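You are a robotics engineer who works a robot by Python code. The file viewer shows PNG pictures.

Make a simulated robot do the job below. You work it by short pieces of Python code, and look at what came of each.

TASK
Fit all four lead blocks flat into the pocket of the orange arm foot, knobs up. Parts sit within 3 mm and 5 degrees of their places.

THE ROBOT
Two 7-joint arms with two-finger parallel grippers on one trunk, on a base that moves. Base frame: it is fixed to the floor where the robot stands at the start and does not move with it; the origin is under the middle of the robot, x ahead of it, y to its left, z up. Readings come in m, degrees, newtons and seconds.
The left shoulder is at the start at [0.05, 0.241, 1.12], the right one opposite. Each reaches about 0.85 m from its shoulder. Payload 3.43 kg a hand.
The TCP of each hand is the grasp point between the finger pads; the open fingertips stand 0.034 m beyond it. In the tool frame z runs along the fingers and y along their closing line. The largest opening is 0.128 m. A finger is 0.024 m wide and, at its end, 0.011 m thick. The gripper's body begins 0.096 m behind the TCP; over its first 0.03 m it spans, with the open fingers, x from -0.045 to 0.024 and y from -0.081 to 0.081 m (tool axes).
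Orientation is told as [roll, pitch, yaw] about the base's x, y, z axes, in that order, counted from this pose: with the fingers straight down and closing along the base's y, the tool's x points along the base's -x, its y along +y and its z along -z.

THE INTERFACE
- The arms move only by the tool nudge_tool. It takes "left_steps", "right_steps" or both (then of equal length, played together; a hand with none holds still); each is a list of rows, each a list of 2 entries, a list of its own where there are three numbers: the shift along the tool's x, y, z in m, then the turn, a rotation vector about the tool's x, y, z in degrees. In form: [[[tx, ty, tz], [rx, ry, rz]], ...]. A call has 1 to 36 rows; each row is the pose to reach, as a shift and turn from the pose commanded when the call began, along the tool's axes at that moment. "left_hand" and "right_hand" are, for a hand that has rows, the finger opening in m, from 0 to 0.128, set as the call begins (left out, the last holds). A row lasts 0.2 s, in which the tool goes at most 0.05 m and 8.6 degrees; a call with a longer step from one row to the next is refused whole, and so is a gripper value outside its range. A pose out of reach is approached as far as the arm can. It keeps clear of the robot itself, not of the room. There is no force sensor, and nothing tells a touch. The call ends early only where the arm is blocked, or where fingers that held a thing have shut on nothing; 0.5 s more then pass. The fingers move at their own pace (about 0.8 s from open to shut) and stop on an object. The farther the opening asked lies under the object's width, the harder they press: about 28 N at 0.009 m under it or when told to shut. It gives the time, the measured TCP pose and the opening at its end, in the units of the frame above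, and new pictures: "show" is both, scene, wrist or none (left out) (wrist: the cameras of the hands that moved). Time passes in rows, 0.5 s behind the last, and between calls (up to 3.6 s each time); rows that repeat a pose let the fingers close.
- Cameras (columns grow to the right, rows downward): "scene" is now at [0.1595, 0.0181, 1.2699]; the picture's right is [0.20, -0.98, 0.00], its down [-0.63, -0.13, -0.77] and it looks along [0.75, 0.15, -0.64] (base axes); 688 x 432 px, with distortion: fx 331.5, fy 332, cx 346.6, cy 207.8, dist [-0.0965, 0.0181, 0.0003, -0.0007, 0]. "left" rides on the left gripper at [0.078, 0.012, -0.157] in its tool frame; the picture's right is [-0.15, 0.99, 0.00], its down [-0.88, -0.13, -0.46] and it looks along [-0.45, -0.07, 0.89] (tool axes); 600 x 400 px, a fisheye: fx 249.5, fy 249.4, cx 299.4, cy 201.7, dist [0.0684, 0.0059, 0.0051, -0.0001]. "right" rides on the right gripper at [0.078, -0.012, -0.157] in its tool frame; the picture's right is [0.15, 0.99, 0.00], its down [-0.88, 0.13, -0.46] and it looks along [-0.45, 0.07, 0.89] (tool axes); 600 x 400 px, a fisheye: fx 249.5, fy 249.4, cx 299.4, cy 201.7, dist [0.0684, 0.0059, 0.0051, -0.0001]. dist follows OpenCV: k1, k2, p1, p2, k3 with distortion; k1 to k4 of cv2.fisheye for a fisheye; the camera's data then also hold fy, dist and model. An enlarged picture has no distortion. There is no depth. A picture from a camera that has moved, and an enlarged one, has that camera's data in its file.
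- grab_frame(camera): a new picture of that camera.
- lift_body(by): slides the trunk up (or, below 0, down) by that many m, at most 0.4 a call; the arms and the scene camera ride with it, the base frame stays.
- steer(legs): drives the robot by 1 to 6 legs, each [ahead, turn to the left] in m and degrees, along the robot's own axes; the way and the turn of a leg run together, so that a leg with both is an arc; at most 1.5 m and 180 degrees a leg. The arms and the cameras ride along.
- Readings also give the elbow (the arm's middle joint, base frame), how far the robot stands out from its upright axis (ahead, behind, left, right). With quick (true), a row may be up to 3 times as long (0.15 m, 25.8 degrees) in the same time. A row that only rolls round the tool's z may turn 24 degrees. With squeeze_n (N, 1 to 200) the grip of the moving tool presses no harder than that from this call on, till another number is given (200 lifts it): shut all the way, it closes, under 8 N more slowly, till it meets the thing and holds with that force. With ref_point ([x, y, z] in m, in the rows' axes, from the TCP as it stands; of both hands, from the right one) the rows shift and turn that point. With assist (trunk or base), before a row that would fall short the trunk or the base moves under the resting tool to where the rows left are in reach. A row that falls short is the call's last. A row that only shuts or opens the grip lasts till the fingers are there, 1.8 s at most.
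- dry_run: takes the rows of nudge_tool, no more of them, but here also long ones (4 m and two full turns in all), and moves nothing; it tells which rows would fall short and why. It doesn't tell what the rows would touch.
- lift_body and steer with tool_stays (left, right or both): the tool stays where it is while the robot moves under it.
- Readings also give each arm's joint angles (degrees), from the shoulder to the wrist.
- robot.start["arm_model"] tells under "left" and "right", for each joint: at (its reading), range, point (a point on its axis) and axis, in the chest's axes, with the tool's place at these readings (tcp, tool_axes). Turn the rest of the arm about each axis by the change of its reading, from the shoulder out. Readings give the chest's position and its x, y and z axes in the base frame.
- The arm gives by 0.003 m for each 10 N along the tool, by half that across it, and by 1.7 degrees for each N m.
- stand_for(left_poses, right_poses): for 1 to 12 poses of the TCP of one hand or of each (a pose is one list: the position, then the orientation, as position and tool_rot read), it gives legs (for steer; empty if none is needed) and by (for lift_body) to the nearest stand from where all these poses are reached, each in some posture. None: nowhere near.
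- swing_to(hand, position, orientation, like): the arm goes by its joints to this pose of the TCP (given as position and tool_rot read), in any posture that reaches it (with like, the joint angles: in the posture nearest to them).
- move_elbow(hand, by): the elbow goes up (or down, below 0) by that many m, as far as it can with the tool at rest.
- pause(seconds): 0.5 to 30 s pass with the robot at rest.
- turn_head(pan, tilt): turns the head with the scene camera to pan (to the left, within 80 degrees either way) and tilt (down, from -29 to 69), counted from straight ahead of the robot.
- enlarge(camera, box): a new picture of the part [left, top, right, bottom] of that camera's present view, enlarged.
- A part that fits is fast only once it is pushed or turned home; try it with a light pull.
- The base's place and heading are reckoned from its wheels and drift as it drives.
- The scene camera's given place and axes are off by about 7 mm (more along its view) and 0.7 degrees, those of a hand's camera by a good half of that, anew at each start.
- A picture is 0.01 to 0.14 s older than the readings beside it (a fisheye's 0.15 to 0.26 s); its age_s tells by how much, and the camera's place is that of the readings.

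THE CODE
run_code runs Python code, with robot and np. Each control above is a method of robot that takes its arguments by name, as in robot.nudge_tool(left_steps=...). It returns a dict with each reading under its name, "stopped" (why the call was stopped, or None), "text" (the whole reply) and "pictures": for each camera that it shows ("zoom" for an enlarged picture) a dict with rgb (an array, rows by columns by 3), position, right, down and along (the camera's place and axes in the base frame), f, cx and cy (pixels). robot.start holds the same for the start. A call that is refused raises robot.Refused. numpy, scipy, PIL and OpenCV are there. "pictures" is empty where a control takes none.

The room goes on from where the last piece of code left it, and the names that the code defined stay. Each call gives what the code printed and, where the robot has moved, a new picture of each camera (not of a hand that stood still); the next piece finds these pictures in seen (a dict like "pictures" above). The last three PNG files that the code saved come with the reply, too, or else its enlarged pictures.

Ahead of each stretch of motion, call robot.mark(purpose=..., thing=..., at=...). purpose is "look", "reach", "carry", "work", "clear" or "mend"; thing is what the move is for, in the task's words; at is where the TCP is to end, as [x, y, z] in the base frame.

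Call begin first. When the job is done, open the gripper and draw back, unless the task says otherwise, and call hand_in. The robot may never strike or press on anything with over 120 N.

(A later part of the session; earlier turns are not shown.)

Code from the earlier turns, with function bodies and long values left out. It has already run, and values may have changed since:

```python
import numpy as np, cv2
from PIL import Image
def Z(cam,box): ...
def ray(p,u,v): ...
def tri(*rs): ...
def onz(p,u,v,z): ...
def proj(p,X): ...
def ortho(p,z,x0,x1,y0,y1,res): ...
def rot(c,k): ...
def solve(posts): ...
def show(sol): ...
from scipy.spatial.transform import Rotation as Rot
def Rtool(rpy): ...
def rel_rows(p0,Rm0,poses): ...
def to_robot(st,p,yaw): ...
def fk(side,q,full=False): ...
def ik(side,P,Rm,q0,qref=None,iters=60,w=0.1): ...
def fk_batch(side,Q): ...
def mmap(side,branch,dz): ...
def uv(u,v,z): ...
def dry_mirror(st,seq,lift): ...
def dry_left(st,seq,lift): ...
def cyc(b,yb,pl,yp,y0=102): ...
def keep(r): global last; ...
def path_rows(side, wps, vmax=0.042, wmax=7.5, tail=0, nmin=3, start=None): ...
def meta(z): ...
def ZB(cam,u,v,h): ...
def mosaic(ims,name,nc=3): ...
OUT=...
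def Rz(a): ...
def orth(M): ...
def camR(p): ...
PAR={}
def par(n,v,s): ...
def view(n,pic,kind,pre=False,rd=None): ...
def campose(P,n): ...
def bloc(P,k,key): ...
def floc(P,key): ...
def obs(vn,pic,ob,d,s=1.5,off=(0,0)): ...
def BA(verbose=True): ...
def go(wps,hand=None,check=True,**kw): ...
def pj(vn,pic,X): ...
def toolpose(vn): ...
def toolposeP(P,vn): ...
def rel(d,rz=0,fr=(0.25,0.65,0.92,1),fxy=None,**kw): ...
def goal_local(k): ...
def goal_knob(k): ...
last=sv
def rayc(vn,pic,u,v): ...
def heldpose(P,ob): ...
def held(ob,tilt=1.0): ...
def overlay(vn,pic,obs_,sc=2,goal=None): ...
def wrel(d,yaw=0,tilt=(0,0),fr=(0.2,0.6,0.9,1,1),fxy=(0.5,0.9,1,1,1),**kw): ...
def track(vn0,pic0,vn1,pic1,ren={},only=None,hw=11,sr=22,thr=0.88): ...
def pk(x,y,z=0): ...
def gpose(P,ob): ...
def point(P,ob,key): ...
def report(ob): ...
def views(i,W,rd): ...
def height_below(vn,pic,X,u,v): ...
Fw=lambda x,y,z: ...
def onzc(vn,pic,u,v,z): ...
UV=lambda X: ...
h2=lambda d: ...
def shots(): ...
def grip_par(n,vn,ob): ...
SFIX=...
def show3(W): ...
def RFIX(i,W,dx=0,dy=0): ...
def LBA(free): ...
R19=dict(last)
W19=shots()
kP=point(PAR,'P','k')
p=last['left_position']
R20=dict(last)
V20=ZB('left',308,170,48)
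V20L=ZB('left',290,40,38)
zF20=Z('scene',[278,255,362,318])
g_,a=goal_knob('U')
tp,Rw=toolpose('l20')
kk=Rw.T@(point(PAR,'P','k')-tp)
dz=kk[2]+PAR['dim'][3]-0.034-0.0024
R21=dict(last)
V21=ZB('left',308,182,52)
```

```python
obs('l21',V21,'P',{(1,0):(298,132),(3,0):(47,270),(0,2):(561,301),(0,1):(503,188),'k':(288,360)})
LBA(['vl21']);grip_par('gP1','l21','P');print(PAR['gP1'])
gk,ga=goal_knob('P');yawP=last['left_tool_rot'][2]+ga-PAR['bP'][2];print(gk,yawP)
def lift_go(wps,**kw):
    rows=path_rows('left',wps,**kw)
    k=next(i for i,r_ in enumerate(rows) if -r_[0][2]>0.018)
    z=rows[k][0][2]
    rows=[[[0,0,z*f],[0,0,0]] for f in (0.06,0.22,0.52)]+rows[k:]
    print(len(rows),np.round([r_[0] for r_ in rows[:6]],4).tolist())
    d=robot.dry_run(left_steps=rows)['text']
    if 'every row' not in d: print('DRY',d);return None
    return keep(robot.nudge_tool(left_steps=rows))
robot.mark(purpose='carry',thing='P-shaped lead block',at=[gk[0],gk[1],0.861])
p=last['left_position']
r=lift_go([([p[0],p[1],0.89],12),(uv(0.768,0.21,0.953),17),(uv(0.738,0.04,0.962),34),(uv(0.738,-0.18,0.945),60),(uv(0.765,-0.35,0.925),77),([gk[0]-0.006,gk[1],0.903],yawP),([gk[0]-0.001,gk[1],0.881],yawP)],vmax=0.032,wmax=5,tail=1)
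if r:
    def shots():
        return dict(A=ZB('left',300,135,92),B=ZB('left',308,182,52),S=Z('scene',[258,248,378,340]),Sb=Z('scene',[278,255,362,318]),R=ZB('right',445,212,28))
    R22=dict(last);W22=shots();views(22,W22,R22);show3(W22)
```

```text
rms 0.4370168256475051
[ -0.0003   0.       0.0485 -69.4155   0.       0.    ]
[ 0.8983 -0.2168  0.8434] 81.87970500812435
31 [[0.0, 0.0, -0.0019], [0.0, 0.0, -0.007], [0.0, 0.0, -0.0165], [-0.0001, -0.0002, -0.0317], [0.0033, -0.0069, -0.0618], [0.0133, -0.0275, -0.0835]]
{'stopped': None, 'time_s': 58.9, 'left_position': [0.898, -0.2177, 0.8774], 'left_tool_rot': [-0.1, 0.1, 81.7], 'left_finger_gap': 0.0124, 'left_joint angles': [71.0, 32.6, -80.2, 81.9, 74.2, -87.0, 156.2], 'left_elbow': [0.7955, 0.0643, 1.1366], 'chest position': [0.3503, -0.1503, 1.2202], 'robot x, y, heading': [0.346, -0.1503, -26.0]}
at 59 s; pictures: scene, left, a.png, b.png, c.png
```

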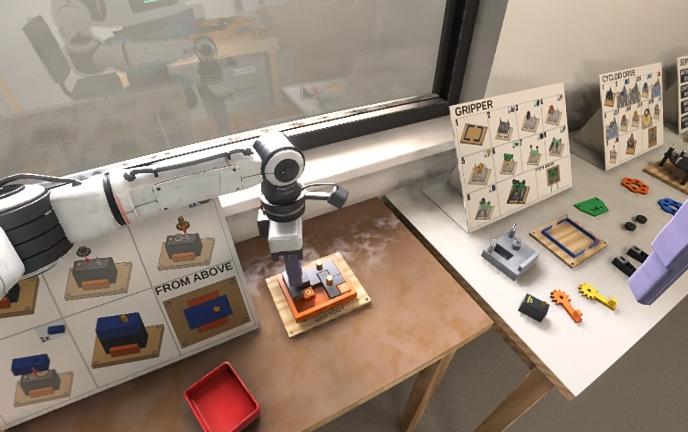

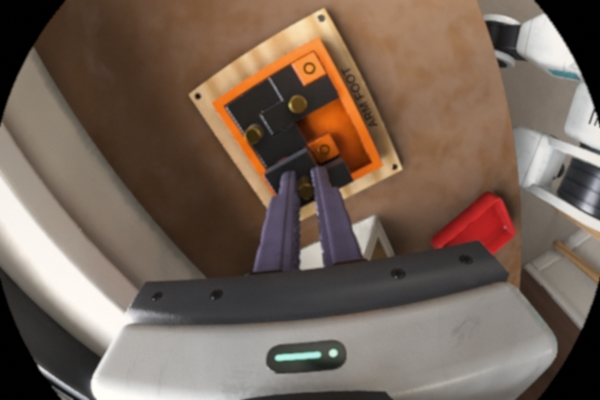

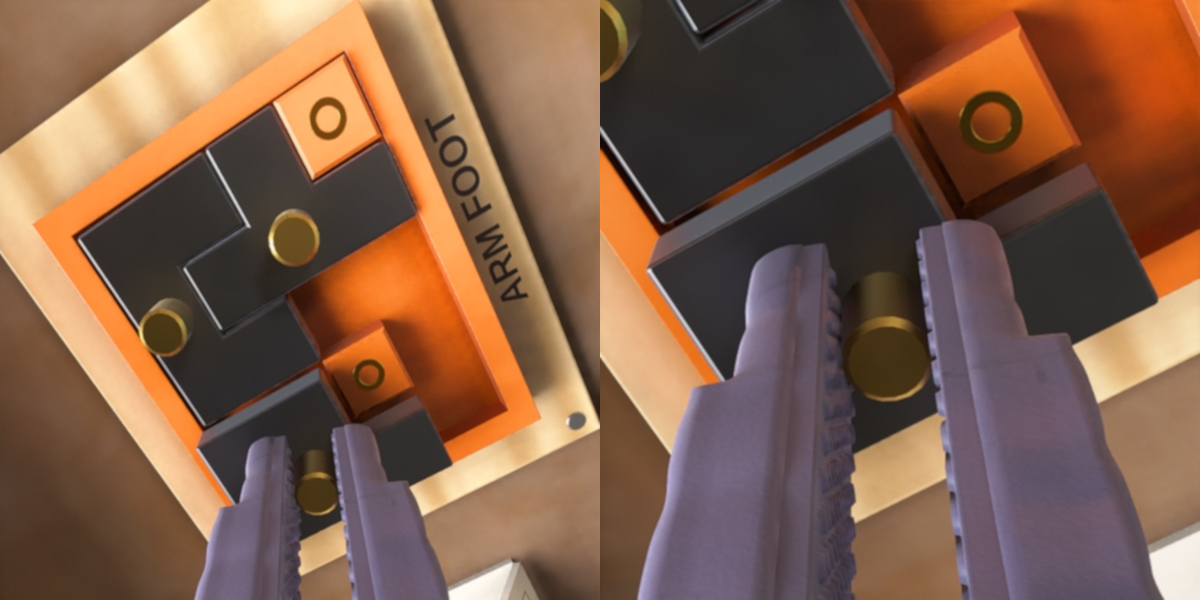

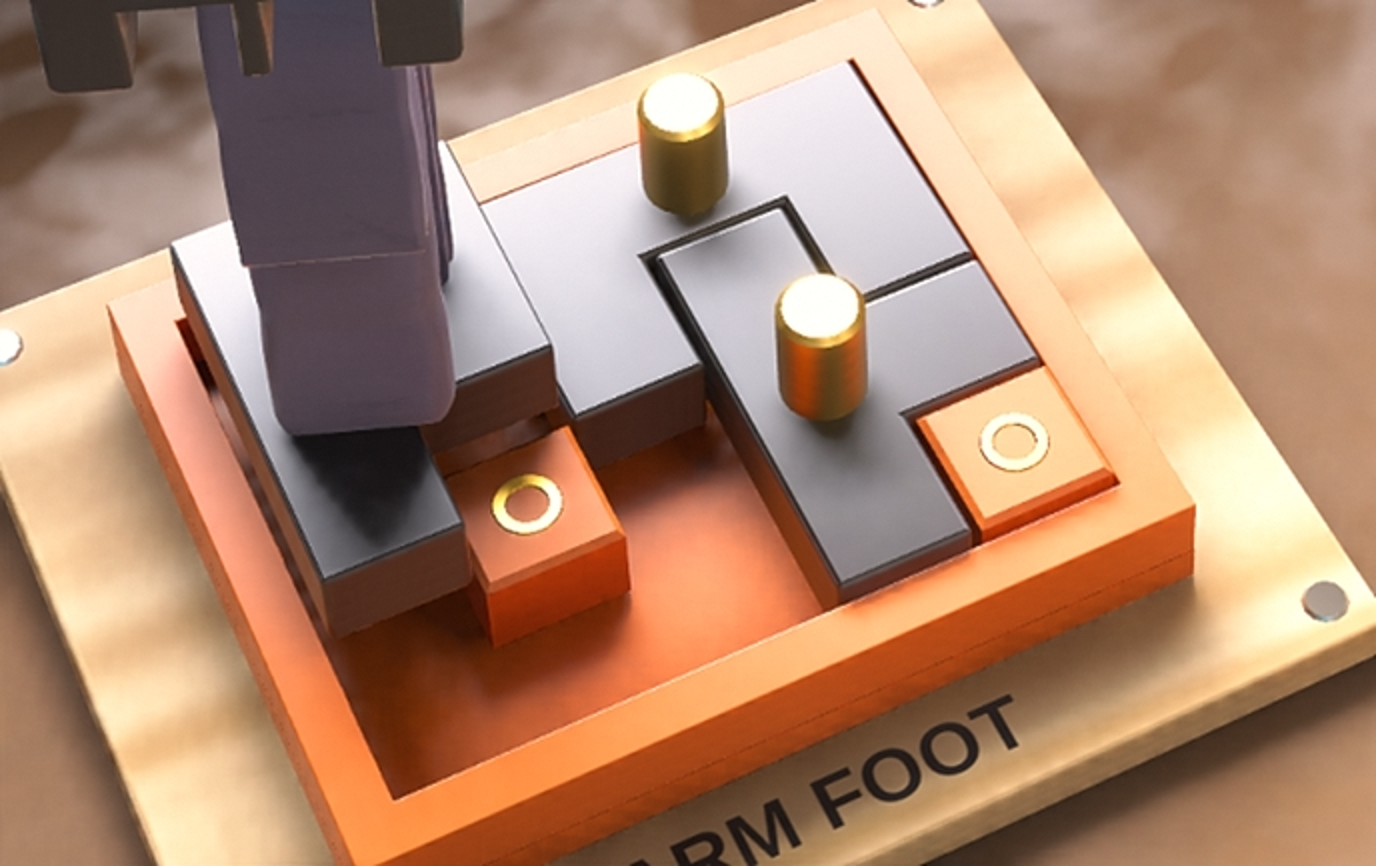

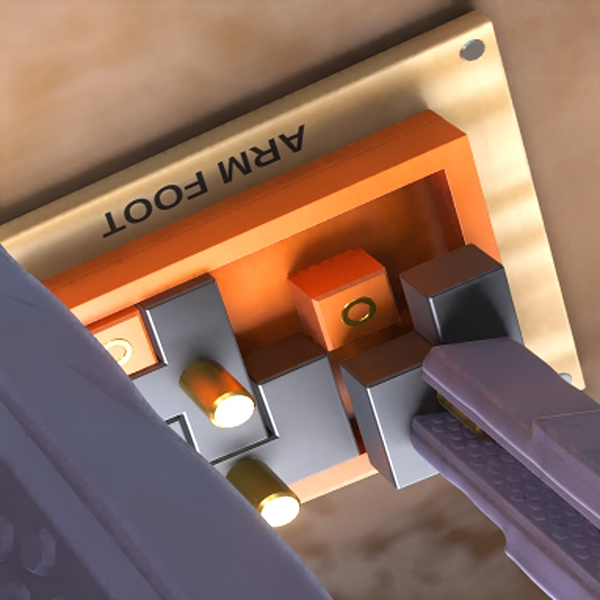

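```python
g_='gP1@l22'
obs('l22',W22['A'],'F',{'oBR':(32,224),'iBR':(74,237),'iFR':(344,51),'iFL':(508,410),'oFL':(542,418),'p2':(328,118),'p1':(368,374)},1);obs('l22',W22['A'],'free',{'FFL':(576,421)},1)
obs('l22',W22['A'],'hT',{(2,1):(248,226),(3,1):(184,267),(3,2):(223,330),(0,2):(418,214),'k':(294,241)},1)
obs('l22',W22['A'],'hU',{'k':(162,333),(3,2):(78,240)},1)
obs('l22',W22['B'],'F',{'p1':(991,121)},off=(600,0));obs('l22',W22['B'],'hU',{(0,2):(664,226),(0,0):(896,90),(1,1):(697,47)},off=(600,0))
PB={(1,0):(298,131),(3,0):(46,269),(0,2):(561,300),(0,1):(503,188),'k':(288,360),(1,0,0):(291,107),(0,1,0):(488,162)}
obs('l22',W22['B'],g_,PB);obs('s22',W22['Sb'],'F',SFIX,1,off=(0,1.1))
obs('s22',W22['Sb'],g_,h2({(3,2):(170,242),(0,2):(324,582),(0,1):(463,523),(1,0):(552,347),(3,0):(444,138),(0,2,0):(335,640)}),1)
obs('r22',W22['R'],'F',{'oFL':(468,134),'iFL':(443,169),'qFL':(429,108),'p1':(358,311)});obs('r22',W22['R'],'free',{'FFL':(472,50)})
obs('r22',W22['R'],'hT',{(0,1):(146,309),(0,2):(214,278),(3,2):(268,438),(1,1):(167,365),'k':(233,411)})
obs('r22',W22['R'],g_,{(0,2):(503,266),(0,1):(430,298),(1,0):(367,389),(3,0):(398,490),(0,2,0):(470,242),(0,1,0):(399,273),(1,0,0):(339,364)})
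BA(False);print(PAR['gP1'],PAR['Fd'],PAR['dim']*1000);report('hT');report('hU');d,dy=report(g_)
```

```text
rms 0.6888689664604873
  out l10 F iFL [1.3195 2.5773]
  out l17 F oBR [-2.8062  2.4852]
  out l17 hT (1, 1) [-0.6342  2.6238]
  out l17 hT (0, 1) [2.8952 0.1702]
[ -0.0003   0.0001   0.0488 -69.4471  -0.155    0.4379] [0.1103 0.0885 0.008  0.0109 0.0033 0.0171] [21.9963  0.8395 13.4114 18.0831]
hT to go: world [ 0.2483 -0.0282 -0.3245] pocket [ 0.0817  0.2361 -0.3245] yaw 0.16 z axis [0.0123 0.0028] above rim -10.53
hU to go: world [ 0.9585 -0.3243 -0.5133] pocket [ 0.5258  0.8645 -0.5133] yaw -0.68 z axis [ 0.001 -0.004] above rim -10.34
gP1@l22 to go: world [  0.0343   0.1592 -17.0733] pocket [ -0.1479   0.0682 -17.0733] yaw 0.33 z axis [-0.0123  0.5039] above rim 6.22
at 59 s; pictures: none, as the robot has not moved
```

```python
wrel(pk(-0.15,0,-8.8),0.3,fr=(0.15,0.5,0.85,1),fxy=(0.6,1,1,1))
R23=dict(last);W23=shots();views(23,W23,R23);show3(W23)
```

```text
{'stopped': None, 'time_s': 60.0, 'left_position': [0.8989, -0.2161, 0.8712], 'left_tool_rot': [0.1, 0.0, 82.3], 'left_finger_gap': 0.0124, 'left_joint angles': [70.2, 32.4, -80.4, 81.3, 73.7, -86.3, 156.4], 'left_elbow': [0.799, 0.0648, 1.1313], 'chest position': [0.3503, -0.1502, 1.2202], 'robot x, y, heading': [0.346, -0.1503, -26.0]}
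at 60 s; pictures: scene, left, a.png, b.png, c.png
```

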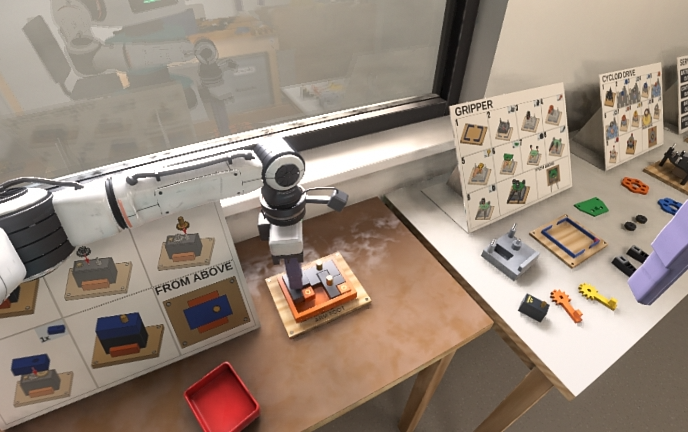

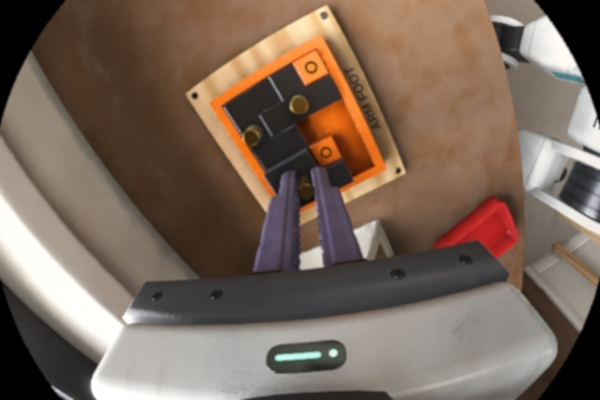

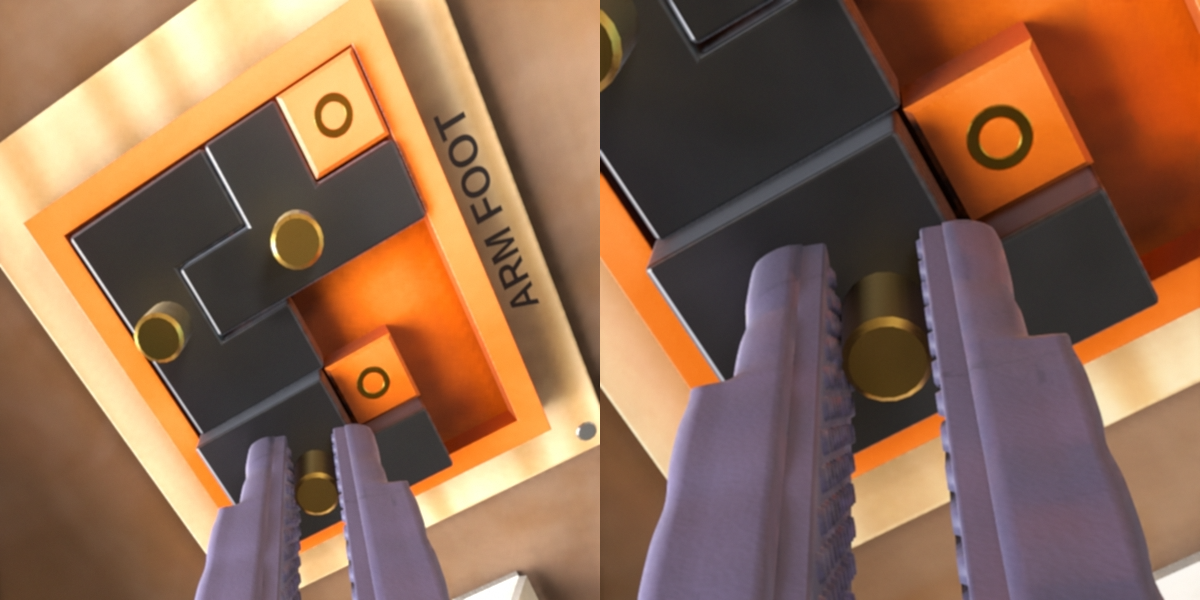

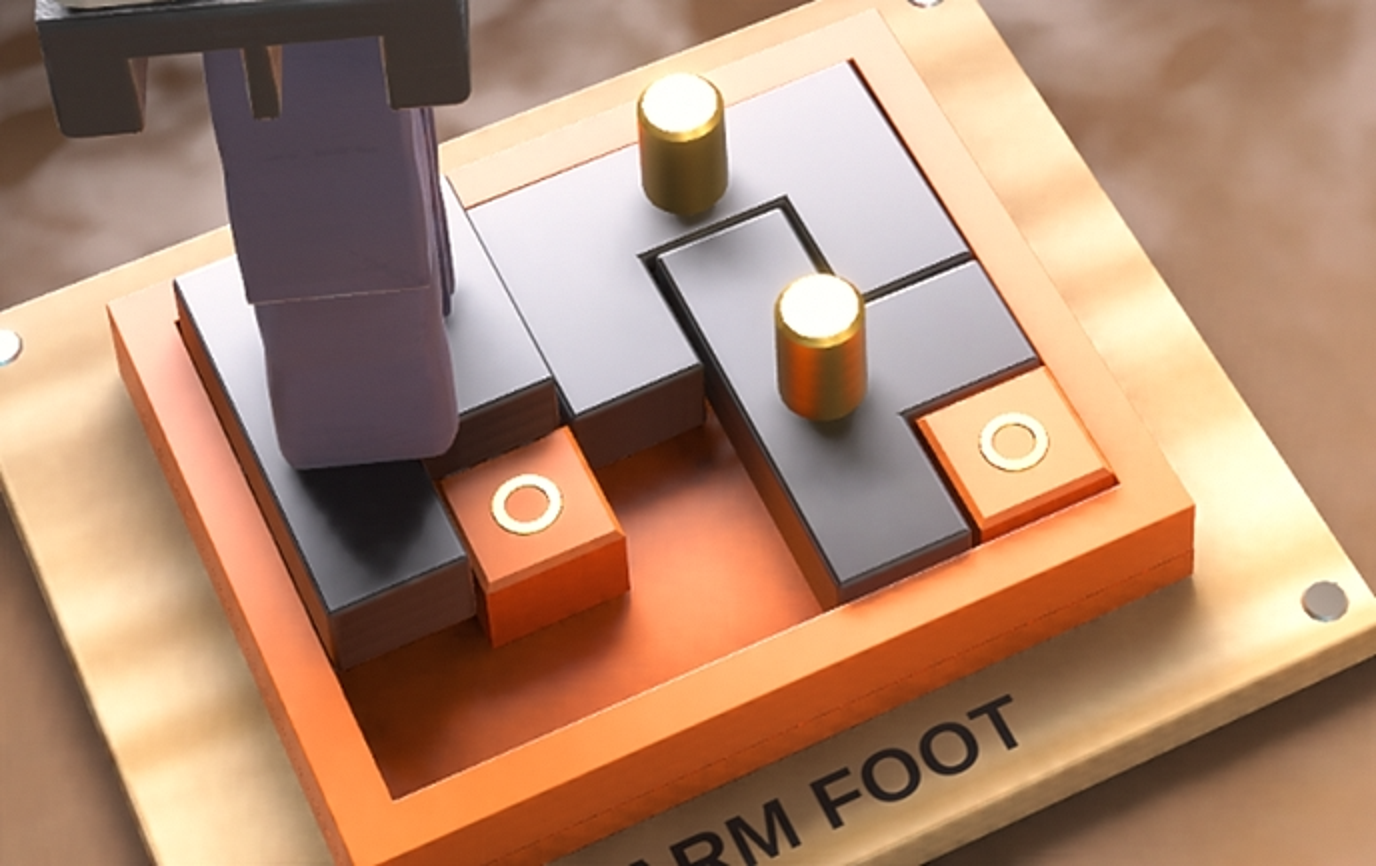

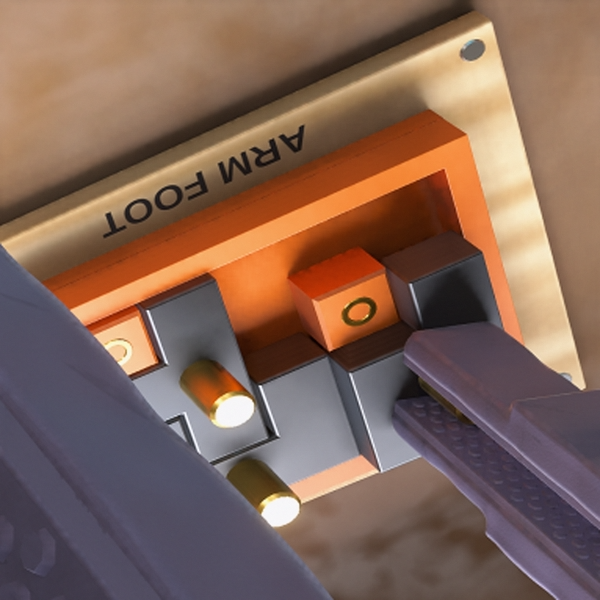

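```python
g_='gP1@l23'
obs('l23',W23['A'],'F',{'oBR':(22,223),'iBR':(66,236),'iFR':(352,44),'iFL':(516,421),'oFL':(551,429),'p2':(333,115),'p1':(373,383)},1);obs('l23',W23['A'],'free',{'FFL':(586,431)},1)
obs('l23',W23['A'],'hT',{(2,1):(249,227),(3,1):(181,270),(3,2):(222,337),(0,2):(426,215),'k':(297,243)},1)
obs('l23',W23['B'],'F',{'p1':(1000,137)},off=(600,0))
obs('l23',W23['B'],g_,PB);obs('s23',W23['Sb'],'F',SFIX,1,off=(0,1.1))
obs('s23',W23['Sb'],g_,h2({(3,2):(174,280),(0,2):(330,616),(0,1):(468,557),(1,0):(554,381),(3,0):(444,174)}),2)
obs('r23',W23['R'],'F',{'oFL':(468,134),'iFL':(443,169),'qFL':(429,108),'p1':(358,311)});obs('r23',W23['R'],'free',{'FFL':(472,50)})
obs('r23',W23['R'],g_,{(0,2):(483,252),(0,1):(410,283),(1,0):(348,373),(3,0):(380,473)})
LBA(['vl23','vs23','vr23']);d,dy=report(g_)
```

```text
rms 0.6790606963105353
gP1@l23 to go: world [-0.2047  0.054  -8.2436] pocket [-0.0974 -0.188  -8.2436] yaw -0.17 z axis [0.1053 0.4829] above rim -2.61
at 60 s; pictures: none, as the robot has not moved
```

```python
wrel(pk(-0.15,0,-8.7),-0.1,fr=(0.2,0.55,0.87,1),fxy=(0.5,1,1,1))
R24=dict(last);W24=shots();views(24,W24,R24);show3(W24)
print(last['text'])
```

```text
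{'stopped': None, 'time_s': 60.9, 'left_position': [0.8981, -0.2168, 0.8622], 'left_tool_rot': [0.0, 0.0, 82.3], 'left_finger_gap': 0.0124, 'left_joint angles': [69.5, 32.1, -80.6, 80.8, 73.1, -85.5, 156.3], 'left_elbow': [0.7973, 0.0687, 1.1263], 'chest position': [0.35, -0.1502, 1.2202], 'robot x, y, heading': [0.346, -0.1503, -26.0]}
time_s: 60.9
left_position: [0.8981, -0.2168, 0.8622]
left_tool_rot: [0.0, 0.0, 82.3]
left_finger_gap: 0.0124
left_joint angles: [69.5, 32.1, -80.6, 80.8, 73.1, -85.5, 156.3]
left_elbow: [0.7973, 0.0687, 1.1263]
right_position: [0.545, -0.5461, 1.1749]
right_tool_rot: [0.0, 0.0, -26.1]
right_finger_gap: 0.1282
right_joint angles: [117.3, 61.3, -83.8, 116.1, -63.7, 110.3, -119.6]
right_elbow: [0.3043, -0.6889, 1.2966]
left joints allow a turn about the tool's z of: [330.0, -20.0]
trunk travel left (down, up): [-0.391, 0.01]
robot x, y, heading: [0.346, -0.1503, -26.0]
stands out: [0.591, 0.28, 0.457, 0.567]
chest position: [0.35, -0.1502, 1.2202]
chest axes: [[0.8981, -0.4397, 0.0], [0.4397, 0.8981, -0.0001], [0.0001, 0.0001, 1.0]]
head pan, tilt: [11.4, 40.0]
at 61 s; pictures: scene, left, a.png, b.png, c.png
```

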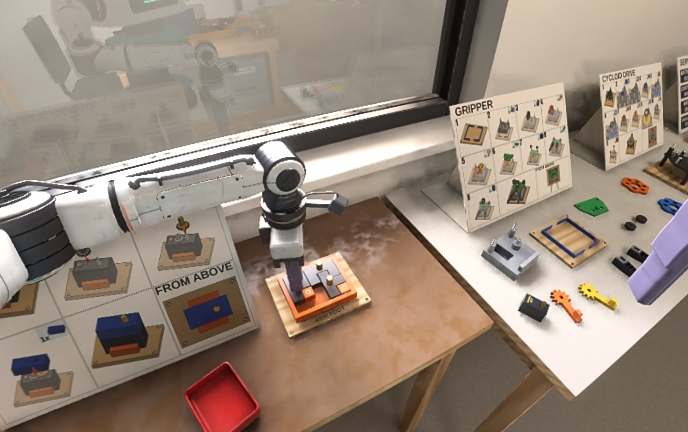

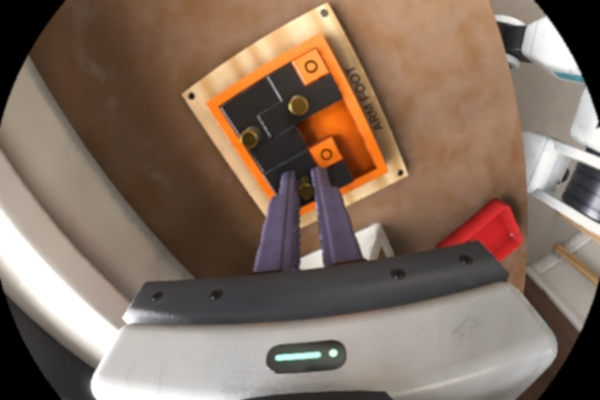

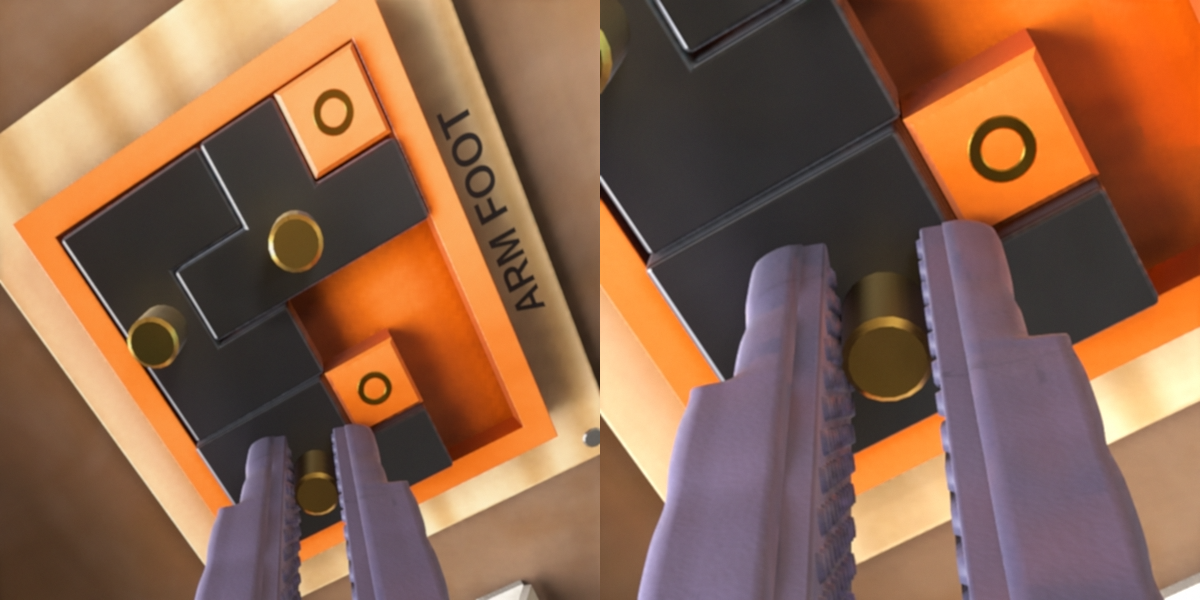

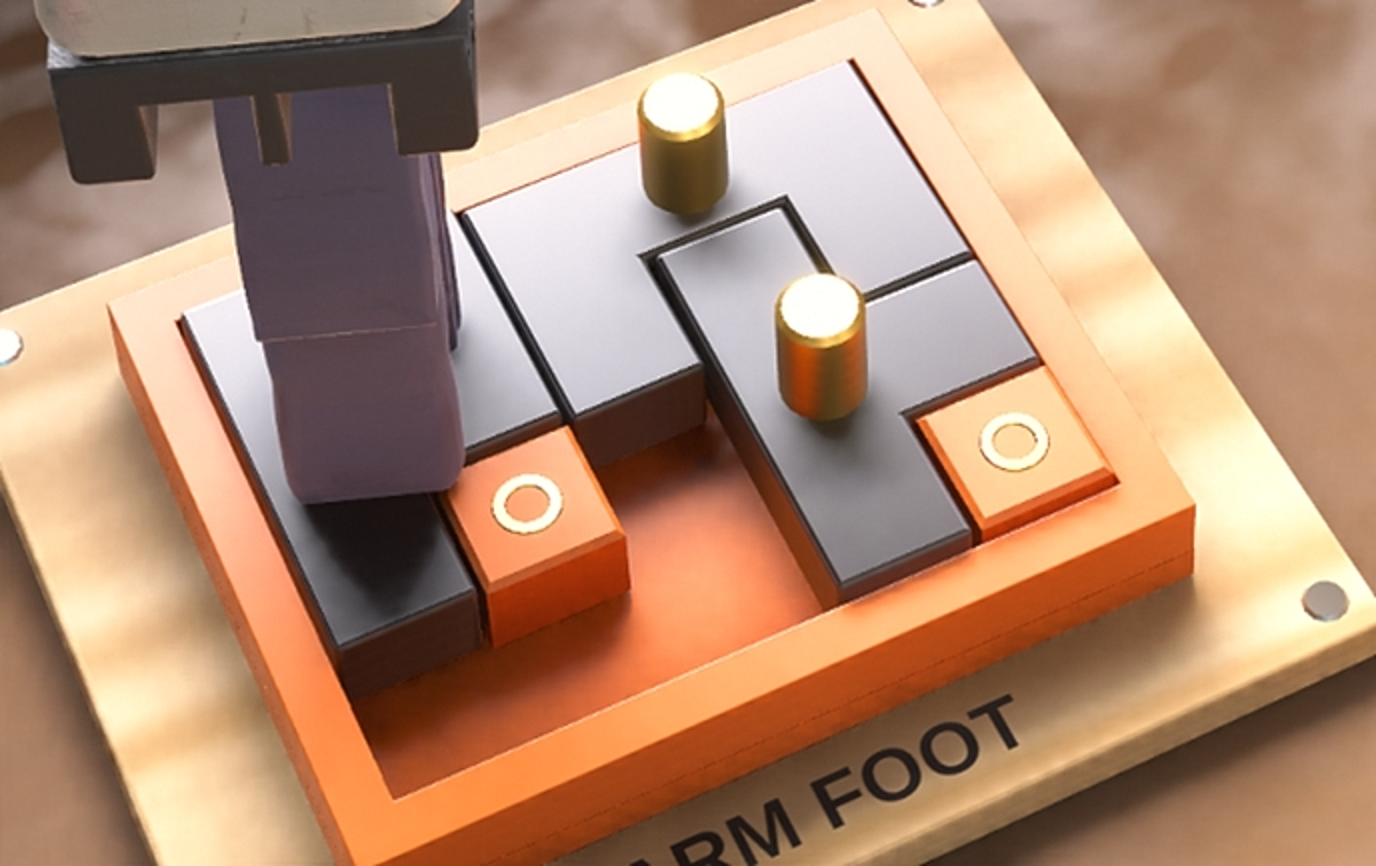

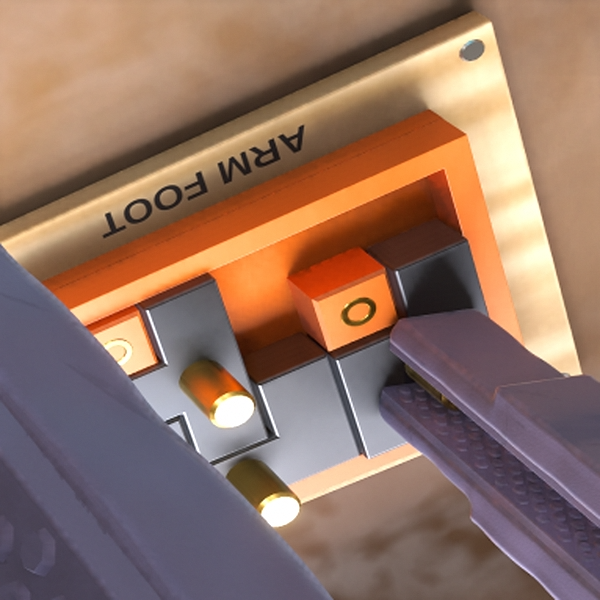

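```python
p=last['left_position']
robot.mark(purpose='clear',thing='P-shaped lead block',at=[p[0],p[1],0.895])
keep(robot.nudge_tool(left_steps=[[[0,0,0],[0,0,0]]],left_hand=0.028))
kL=point(PAR,'L','k');p=last['left_position']
def rel_rows(p0,Rm0,poses):
    out=[];prev=np.zeros(3)
    for p_,Rm in poses:
        rv=Rot.from_matrix(Rm0.T@Rm).as_rotvec(degrees=True);n_=np.linalg.norm(rv)
        if n_>1e-6:
            alt=rv*(1-360/n_)
            if np.linalg.norm(alt-prev)<np.linalg.norm(rv-prev): rv=alt
        prev=rv;out.append([(Rm0.T@(np.array(p_)-p0)).tolist(),rv.tolist()])
    return out
robot.mark(purpose='reach',thing='L-shaped lead block',at=[kL[0],kL[1],0.848])
r=go([([p[0],p[1],0.896],82),(uv(0.76,-0.32,0.942),58),(uv(0.738,-0.16,0.958),18),(uv(0.73,0.06,0.96),-38),(uv(0.68,0.22,0.945),-84),([kL[0]+0.001,kL[1]-0.002,0.897],-98),([kL[0],kL[1],0.88],-98)],hand=0.036,tail=1,vmax=0.045,wmax=8.3)
if r:
    R25=dict(last);V25=ZB('left',308,172,56);Image.fromarray(V25['rgb']).save('a.png')
    view('l25',V25,'mL',False,R25)
    for key in OUT['L']+['k']: print(key,pj('l25',V25,point(PAR,'L',key)).round(1))
    zF25=Z('scene',[278,255,362,318]);view('s25',zF25,'mS');Image.fromarray(zF25['rgb']).resize((1376,866),Image.BICUBIC).save('b.png')
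```

```text
{'stopped': None, 'time_s': 61.7, 'left_position': [0.8984, -0.2172, 0.8621], 'left_tool_rot': [0.0, 0.1, 82.3], 'left_finger_gap': 0.0282, 'left_joint angles': [69.5, 32.0, -80.5, 80.7, 73.1, -85.4, 156.1], 'left_elbow': [0.7973, 0.0687, 1.1263], 'chest position': [0.3499, -0.1502, 1.2202], 'robot x, y, heading': [0.346, -0.1503, -26.0]}
27 rows
{'stopped': None, 'time_s': 67.8, 'left_position': [0.5761, 0.4153, 0.8838], 'left_tool_rot': [-0.2, 0.4, -98.0], 'left_finger_gap': 0.0361, 'left_joint angles': [51.5, 141.7, -116.1, 108.4, 114.1, -35.9, -125.1], 'left_elbow': [0.4245, 0.3134, 1.3575], 'chest position': [0.35, -0.1502, 1.22], 'robot x, y, heading': [0.346, -0.1503, -26.0]}
(0, 0) [[ 78.1 281.8]]
(1, 0) [[134.5 368.3]]
(1, 1) [[231.9 316.1]]
(3, 1) [[338.4 492.5]]
(3, 2) [[427.5 448.8]]
(0, 2) [[273.  172.6]]
k [[282.9 330.1]]
at 68 s; pictures: scene, left, a.png, b.png
```

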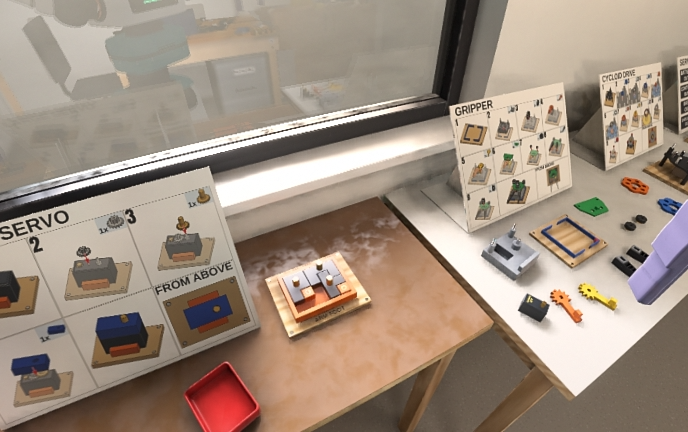

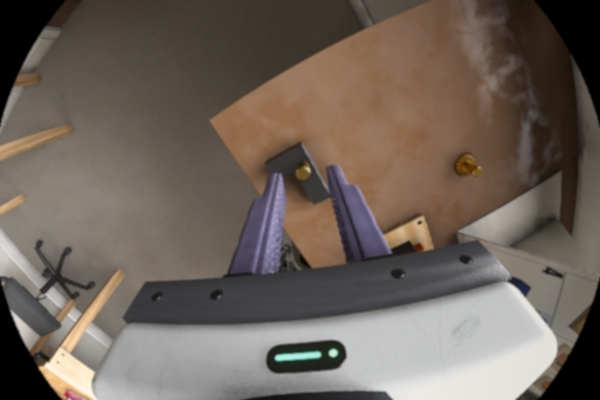

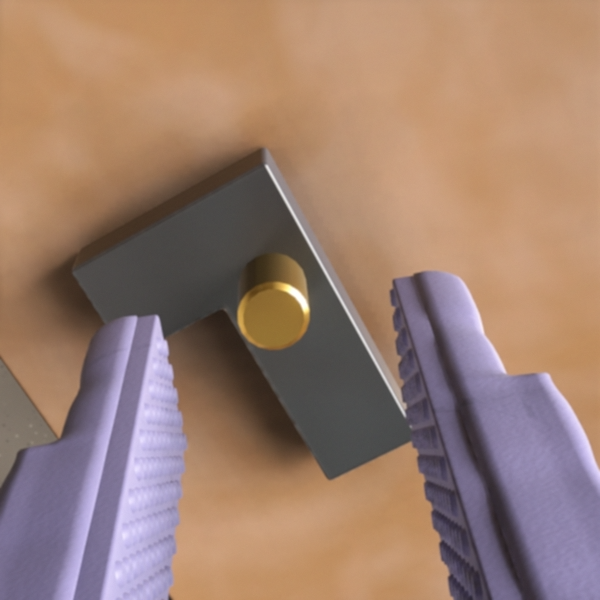

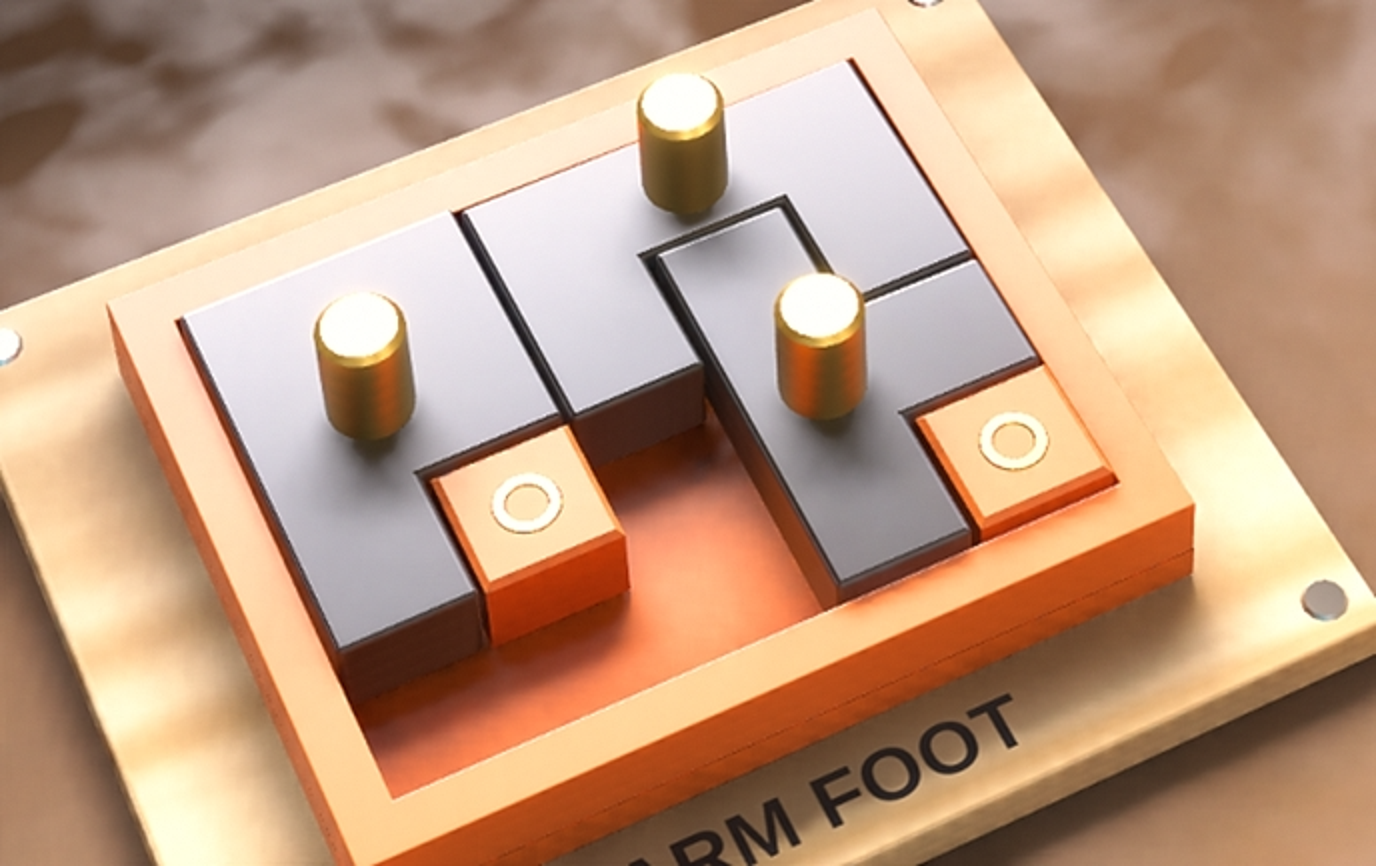

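```python
obs('l25',V25,'L',{(0,0):(71,275),(1,1):(224,307),(3,1):(329,481),(0,2):(266,163),'k':(273,317),(0,2,0):(267,146)})
obs('s25',zF25,'F',SFIX,1,off=(0.2,1.4))
g_,a=goal_knob('P');par('hP',[g_[0],g_[1],PAR['hT'][2],a,0,0],[.003,.003,.0003,3,.05,.05])
obs('s25',zF25,'hP',h2({(3,2):(181,315),(3,0):(450,210),(1,0):(559,412),(1,1):(418,473),(0,1):(477,591),(0,2):(338,651),'k':(359,323)}),1)
LBA(['vl25','vs25','hP','bL','kL']);report('hP')
tp,Rw=toolpose('l25');kk=Rw.T@(point(PAR,'L','k')-tp);print(tp,'knob in tool',kk*1000,point(PAR,'L','k'),PAR['bL'])
dz=kk[2]+PAR['dim'][3]-0.034-0.0024;print(dz)
gk,ga=goal_knob('L');yawP=-98+ga-PAR['bL'][2];print(gk,yawP);kL=point(PAR,'L','k')
WL=[([kL[0],kL[1],0.89],-98),(uv(0.68,0.22,0.953),-84),(uv(0.73,0.06,0.962),-38),(uv(0.738,-0.16,0.945),22),(uv(0.755,-0.34,0.925),70),([gk[0]-0.006,gk[1]+0.003,0.904],yawP),([gk[0]-0.001,gk[1],0.882],yawP)]
print(robot.dry_run(left_steps=path_rows('left',[([kL[0],kL[1],0.848],-98)]+WL,vmax=0.04,wmax=7.5))['text'])
```

```text
rms 0.601765919546429
hP to go: world [-0.0521 -0.1721 -0.2948] pocket [ 0.1566 -0.0884 -0.2948] yaw -0.58 z axis [0.0076 0.0034] above rim -10.56
[0.577  0.4132 0.8847] knob in tool [ 0.5518 -1.2031 54.7508] [0.5758 0.4143 0.83  ] [  0.5389   0.429  -77.6991]
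0.036433888217511826
[ 0.8563 -0.2505  0.8432] 82.31470214348701
left hand would fall short: row 27, 28, 29, 30 (row 27: joint 1, 2 at its end (1 is at the shoulder); short by 0.023 m and 4.0 degrees; another posture of the arm reaches the last pose; with assist the robot looks for a place from which the rows are in reach)
at 68 s; pictures: scene
```

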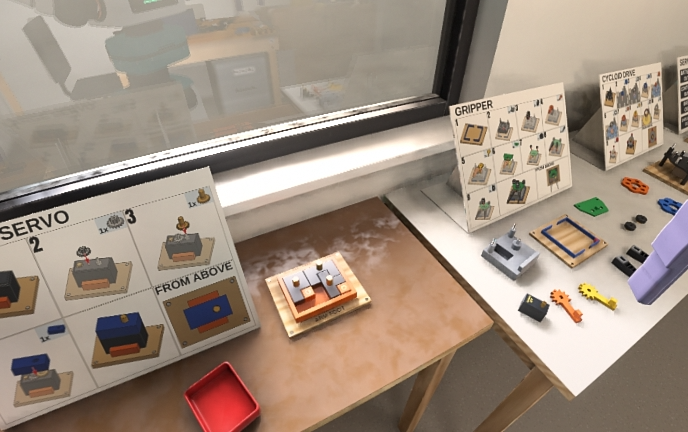

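```python
endL=[([gk[0]-0.006,gk[1]+0.003,0.904],yawP),([gk[0]-0.001,gk[1],0.882],yawP)]
def variant(pts,yaws): return [([kL[0],kL[1],0.89],-98)]+[(uv(*p_),y_) for p_,y_ in zip(pts,yaws)]+endL
PTS={'base':[(0.68,0.22,0.953),(0.73,0.06,0.962),(0.738,-0.16,0.945),(0.755,-0.34,0.925)],
     'out':[(0.74,0.23,0.953),(0.76,0.06,0.962),(0.76,-0.16,0.95),(0.765,-0.34,0.925)],
     'high':[(0.68,0.22,0.98),(0.74,0.06,1.02),(0.745,-0.16,1.0),(0.755,-0.34,0.94)],
     'rise':[(0.68,0.22,0.94),(0.74,0.06,0.98),(0.745,-0.16,1.02),(0.755,-0.34,0.96)],
     'fall':[(0.68,0.24,1.0),(0.73,0.08,0.965),(0.735,-0.08,0.91),(0.755,-0.34,0.91)],
     'low':[(0.68,0.22,0.953),(0.725,0.06,0.958),(0.725,-0.08,0.91),(0.755,-0.34,0.91)]}
YS={'mid':[-84,-38,22,70],'early':[-60,10,60,78],'late':[-96,-80,-30,50]}
for a_,pts in PTS.items():
    for b_,ys in YS.items():
        wp=[([kL[0],kL[1],0.848],-98)]+variant(pts,ys)+[([gk[0],gk[1],0.86],yawP)]
        rows=path_rows('left',wp,vmax=0.05,wmax=10)
        print(a_,b_,len(rows),robot.dry_run(left_steps=rows)['text'][:150])
```

```text
base mid 24 left hand would fall short: row 21, 22, 23, 24 (row 21: joint 1, 2 at its end (1 is at the shoulder); short by 0.026 m and 4.0 degrees; another postur
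base early 26 left hand would fall short: row 23, 24, 25, 26 (row 23: joint 1, 2 at its end (1 is at the shoulder); short by 0.026 m and 2.0 degrees; another postur
base late 27 left hand would fall short: row 23, 24, 25, 26, 27 (row 23: joint 1, 2 at its end (1 is at the shoulder); short by 0.023 m and 10.0 degrees; another p
out mid 25 left hand would fall short: row 22, 23, 24, 25 (row 22: joint 1, 2 at its end (1 is at the shoulder); short by 0.025 m and 4.0 degrees; another postur
out early 26 left hand would fall short: row 23, 24, 25, 26 (row 23: joint 1, 2 at its end (1 is at the shoulder); short by 0.023 m and 1.0 degrees; another postur
out late 28 left hand would fall short: row 24, 25, 26, 27, 28 (row 24: joint 1, 2 at its end (1 is at the shoulder); short by 0.022 m and 10.0 degrees; another p
high mid 25 left hand would fall short: row 5, 6, 7, 8, 9, 10, 11, 12, 13, 14, 15, 16, 17, 18, 19 (row 5: joint 2, 5 at its end (1 is at the shoulder); short by 0
high early 27 left hand would fall short: row 7, 8, 9, 10, 11, 12, 13, 14, 15, 16, 17, 18, 19, 20, 21, 22, 23, 24, 25, 26, 27 (row 7: joint 2, 5 at its end (1 is at
high late 27 left hand would fall short: row 5, 6, 7, 8, 9, 10, 11, 12, 13, 14, 15, 16, 23, 24, 25, 26, 27 (row 5: joint 2, 5 at its end (1 is at the shoulder); sh
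rise mid 24 left hand would fall short: row 21, 22, 23, 24 (row 21: joint 1, 2 at its end (1 is at the shoulder); short by 0.026 m and 4.0 degrees; another postur
rise early 27 left hand would fall short: row 24, 25, 26, 27 (row 24: joint 1, 2 at its end (1 is at the shoulder); short by 0.025 m and 1.0 degrees; another postur
rise late 27 left hand would fall short: row 23, 24, 25, 26, 27 (row 23: joint 1, 2 at its end (1 is at the shoulder); short by 0.01 m and 4.0 degrees; another pos
fall mid 25 left hand would fall short: row 5, 6, 7, 8, 9, 10, 22, 23, 24, 25 (row 5: joint 2, 5 at its end (1 is at the shoulder); short by 0.025 m and 4.0 degre
fall early 28 left hand would fall short: row 6, 7, 8, 9, 10, 11, 12, 13, 14, 25, 26, 27, 28 (row 6: joint 2, 5 at its end (1 is at the shoulder); short by 0.023 m 
fall late 27 left hand would fall short: row 5, 6, 7, 8, 9, 10, 22, 23, 24, 25, 26, 27 (row 5: joint 2, 5 at its end (1 is at the shoulder); short by 0.026 m and 1
low mid 25 left hand would fall short: row 22, 23, 24, 25 (row 22: joint 1, 2 at its end (1 is at the shoulder); short by 0.036 m and 6.0 degrees; another postur
low early 28 left hand would fall short: row 25, 26, 27, 28 (row 25: joint 1, 2 at its end (1 is at the shoulder); short by 0.033 m and 2.0 degrees; another postur
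low late 27 left hand would fall short: row 22, 23, 24, 25, 26, 27 (row 22: joint 1, 2 at its end (1 is at the shoulder); short by 0.011 m and 4.0 degrees; anothe
at 68 s; pictures: scene
```

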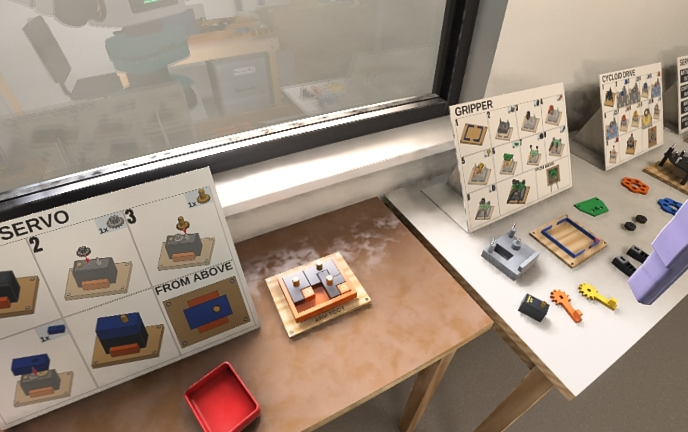

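```python
Rw_=Rtool(last['left_tool_rot']);tl=Rot.from_matrix(Rw_.T@Rtool([0,0,last['left_tool_rot'][2]])).as_rotvec(degrees=True)*0.8;print(tl)
tgt=np.array([kk[0],kk[1],kk[2]])-Rot.from_rotvec(tl,degrees=True).apply([0,0,kk[2]-dz]);print(tgt)
rows=[[[tgt[0]*a,tgt[1]*a,tgt[2]*b],(tl*a).tolist()] for a,b in zip((0.5,0.95,1,1,1),(0.15,0.5,0.83,0.97,1))]
keep(robot.nudge_tool(left_steps=rows))
keep(robot.nudge_tool(left_steps=[[[0,0,0],[0,0,0]]],left_hand=0.0))
R26=dict(last);V26=ZB('left',308,182,52);Image.fromarray(V26['rgb']).save('a.png')
view('l26',V26,'mL',False,R26)
for key in OUT['L']+['k']: print(key,pj('l26',V26,point(PAR,'L',key)).round(1))
```

```text
[-0.16   -0.32    0.0006]
[ 0.0007 -0.0013  0.0364]
{'stopped': None, 'time_s': 68.9, 'left_position': [0.5761, 0.4157, 0.8479], 'left_tool_rot': [-0.3, 0.1, -97.9], 'left_finger_gap': 0.0362, 'left_joint angles': [55.0, 136.8, -121.8, 105.1, 112.4, -32.3, -123.9], 'left_elbow': [0.4336, 0.3266, 1.334], 'chest position': [0.3499, -0.1505, 1.22], 'robot x, y, heading': [0.346, -0.1503, -26.0]}
{'stopped': None, 'time_s': 69.7, 'left_position': [0.5767, 0.4164, 0.8481], 'left_tool_rot': [0.0, -0.1, -98.2], 'left_finger_gap': 0.0124, 'left_joint angles': [55.2, 137.0, -121.8, 105.2, 112.3, -32.2, -124.4], 'left_elbow': [0.4336, 0.3266, 1.334], 'chest position': [0.3499, -0.1505, 1.22], 'robot x, y, heading': [0.346, -0.1503, -26.0]}
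(0, 0) [[ 27.5 301.2]]
(1, 0) [[ 99.4 405.5]]
(1, 1) [[220.3 342.2]]
(3, 1) [[353.1 552.9]]
(3, 2) [[463.6 500.7]]
(0, 2) [[271.2 166.9]]
k [[283.8 367.6]]
at 70 s; pictures: scene, left, a.png
```

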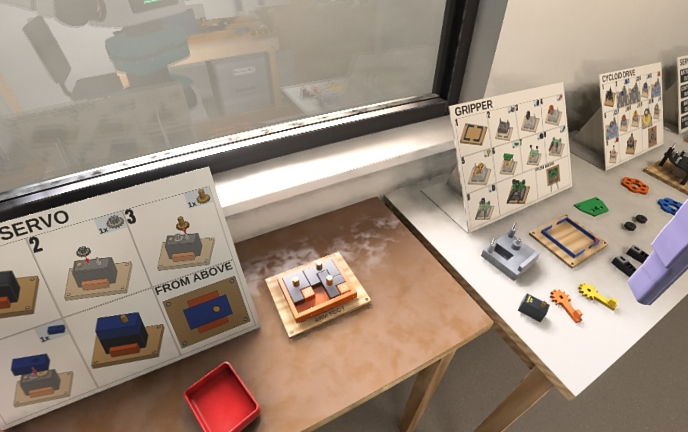

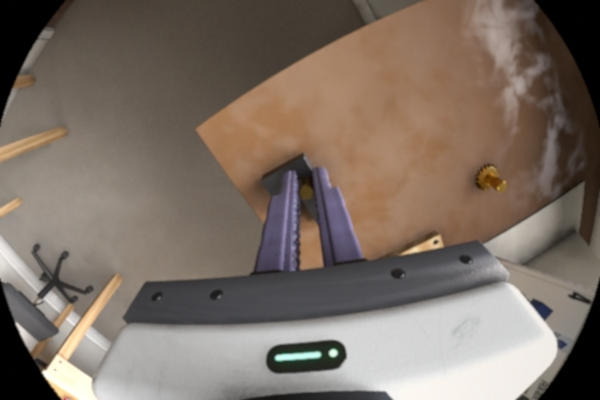

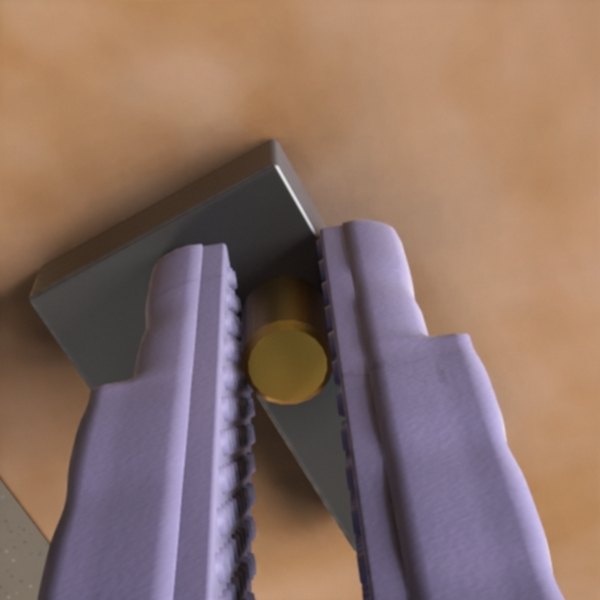

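```python
LB={(0,0):(28,298),(0,2):(276,163),'k':(288,364),(0,2,0):(275,138)}
obs('l26',V26,'L',LB);LBA(['vl26']);grip_par('gL1','l26','L');print(PAR['gL1'])
p=last['left_position']
full=robot.dry_run(left_steps=path_rows('left',[([p[0],p[1],0.89],-98)]+WL[1:]+[([gk[0],gk[1],0.86],yawP)],vmax=0.04,wmax=7.5))['text'];print(full)
robot.mark(purpose='carry',thing='L-shaped lead block',at=[gk[0],gk[1],0.861])
r=lift_go([([p[0],p[1],0.89],-98),(uv(0.69,0.21,0.953),-80),(uv(0.73,0.07,0.958),-42),(uv(0.735,-0.025,0.95),-14)],vmax=0.032,wmax=7)
```

```text
rms 0.7318165046667987
[-0.0014  0.      0.0494 20.5711  0.      0.    ]
left hand would fall short: row 26, 27, 28, 29, 30 (row 26: joint 1, 2 at its end (1 is at the shoulder); short by 0.009 m and 2.0 degrees; another posture of the arm reaches the last pose; with assist the robot looks for a place from which the rows are in reach)
19 [[0.0, 0.0, -0.0018], [0.0, 0.0, -0.0067], [0.0, 0.0, -0.0158], [-0.0001, 0.0, -0.0305], [-0.0044, 0.0051, -0.0594], [-0.019, 0.0217, -0.0802]]
{'stopped': None, 'time_s': 74.0, 'left_position': [0.7243, 0.129, 0.9484], 'left_tool_rot': [0.0, 0.0, -13.8], 'left_finger_gap': 0.0123, 'left_joint angles': [-10.1, 146.8, -41.4, 141.4, 114.4, -18.5, 27.5], 'left_elbow': [0.6302, 0.1803, 1.4662], 'chest position': [0.3503, -0.149, 1.2209], 'robot x, y, heading': [0.346, -0.1503, -26.0]}
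at 74 s; pictures: scene, left
```

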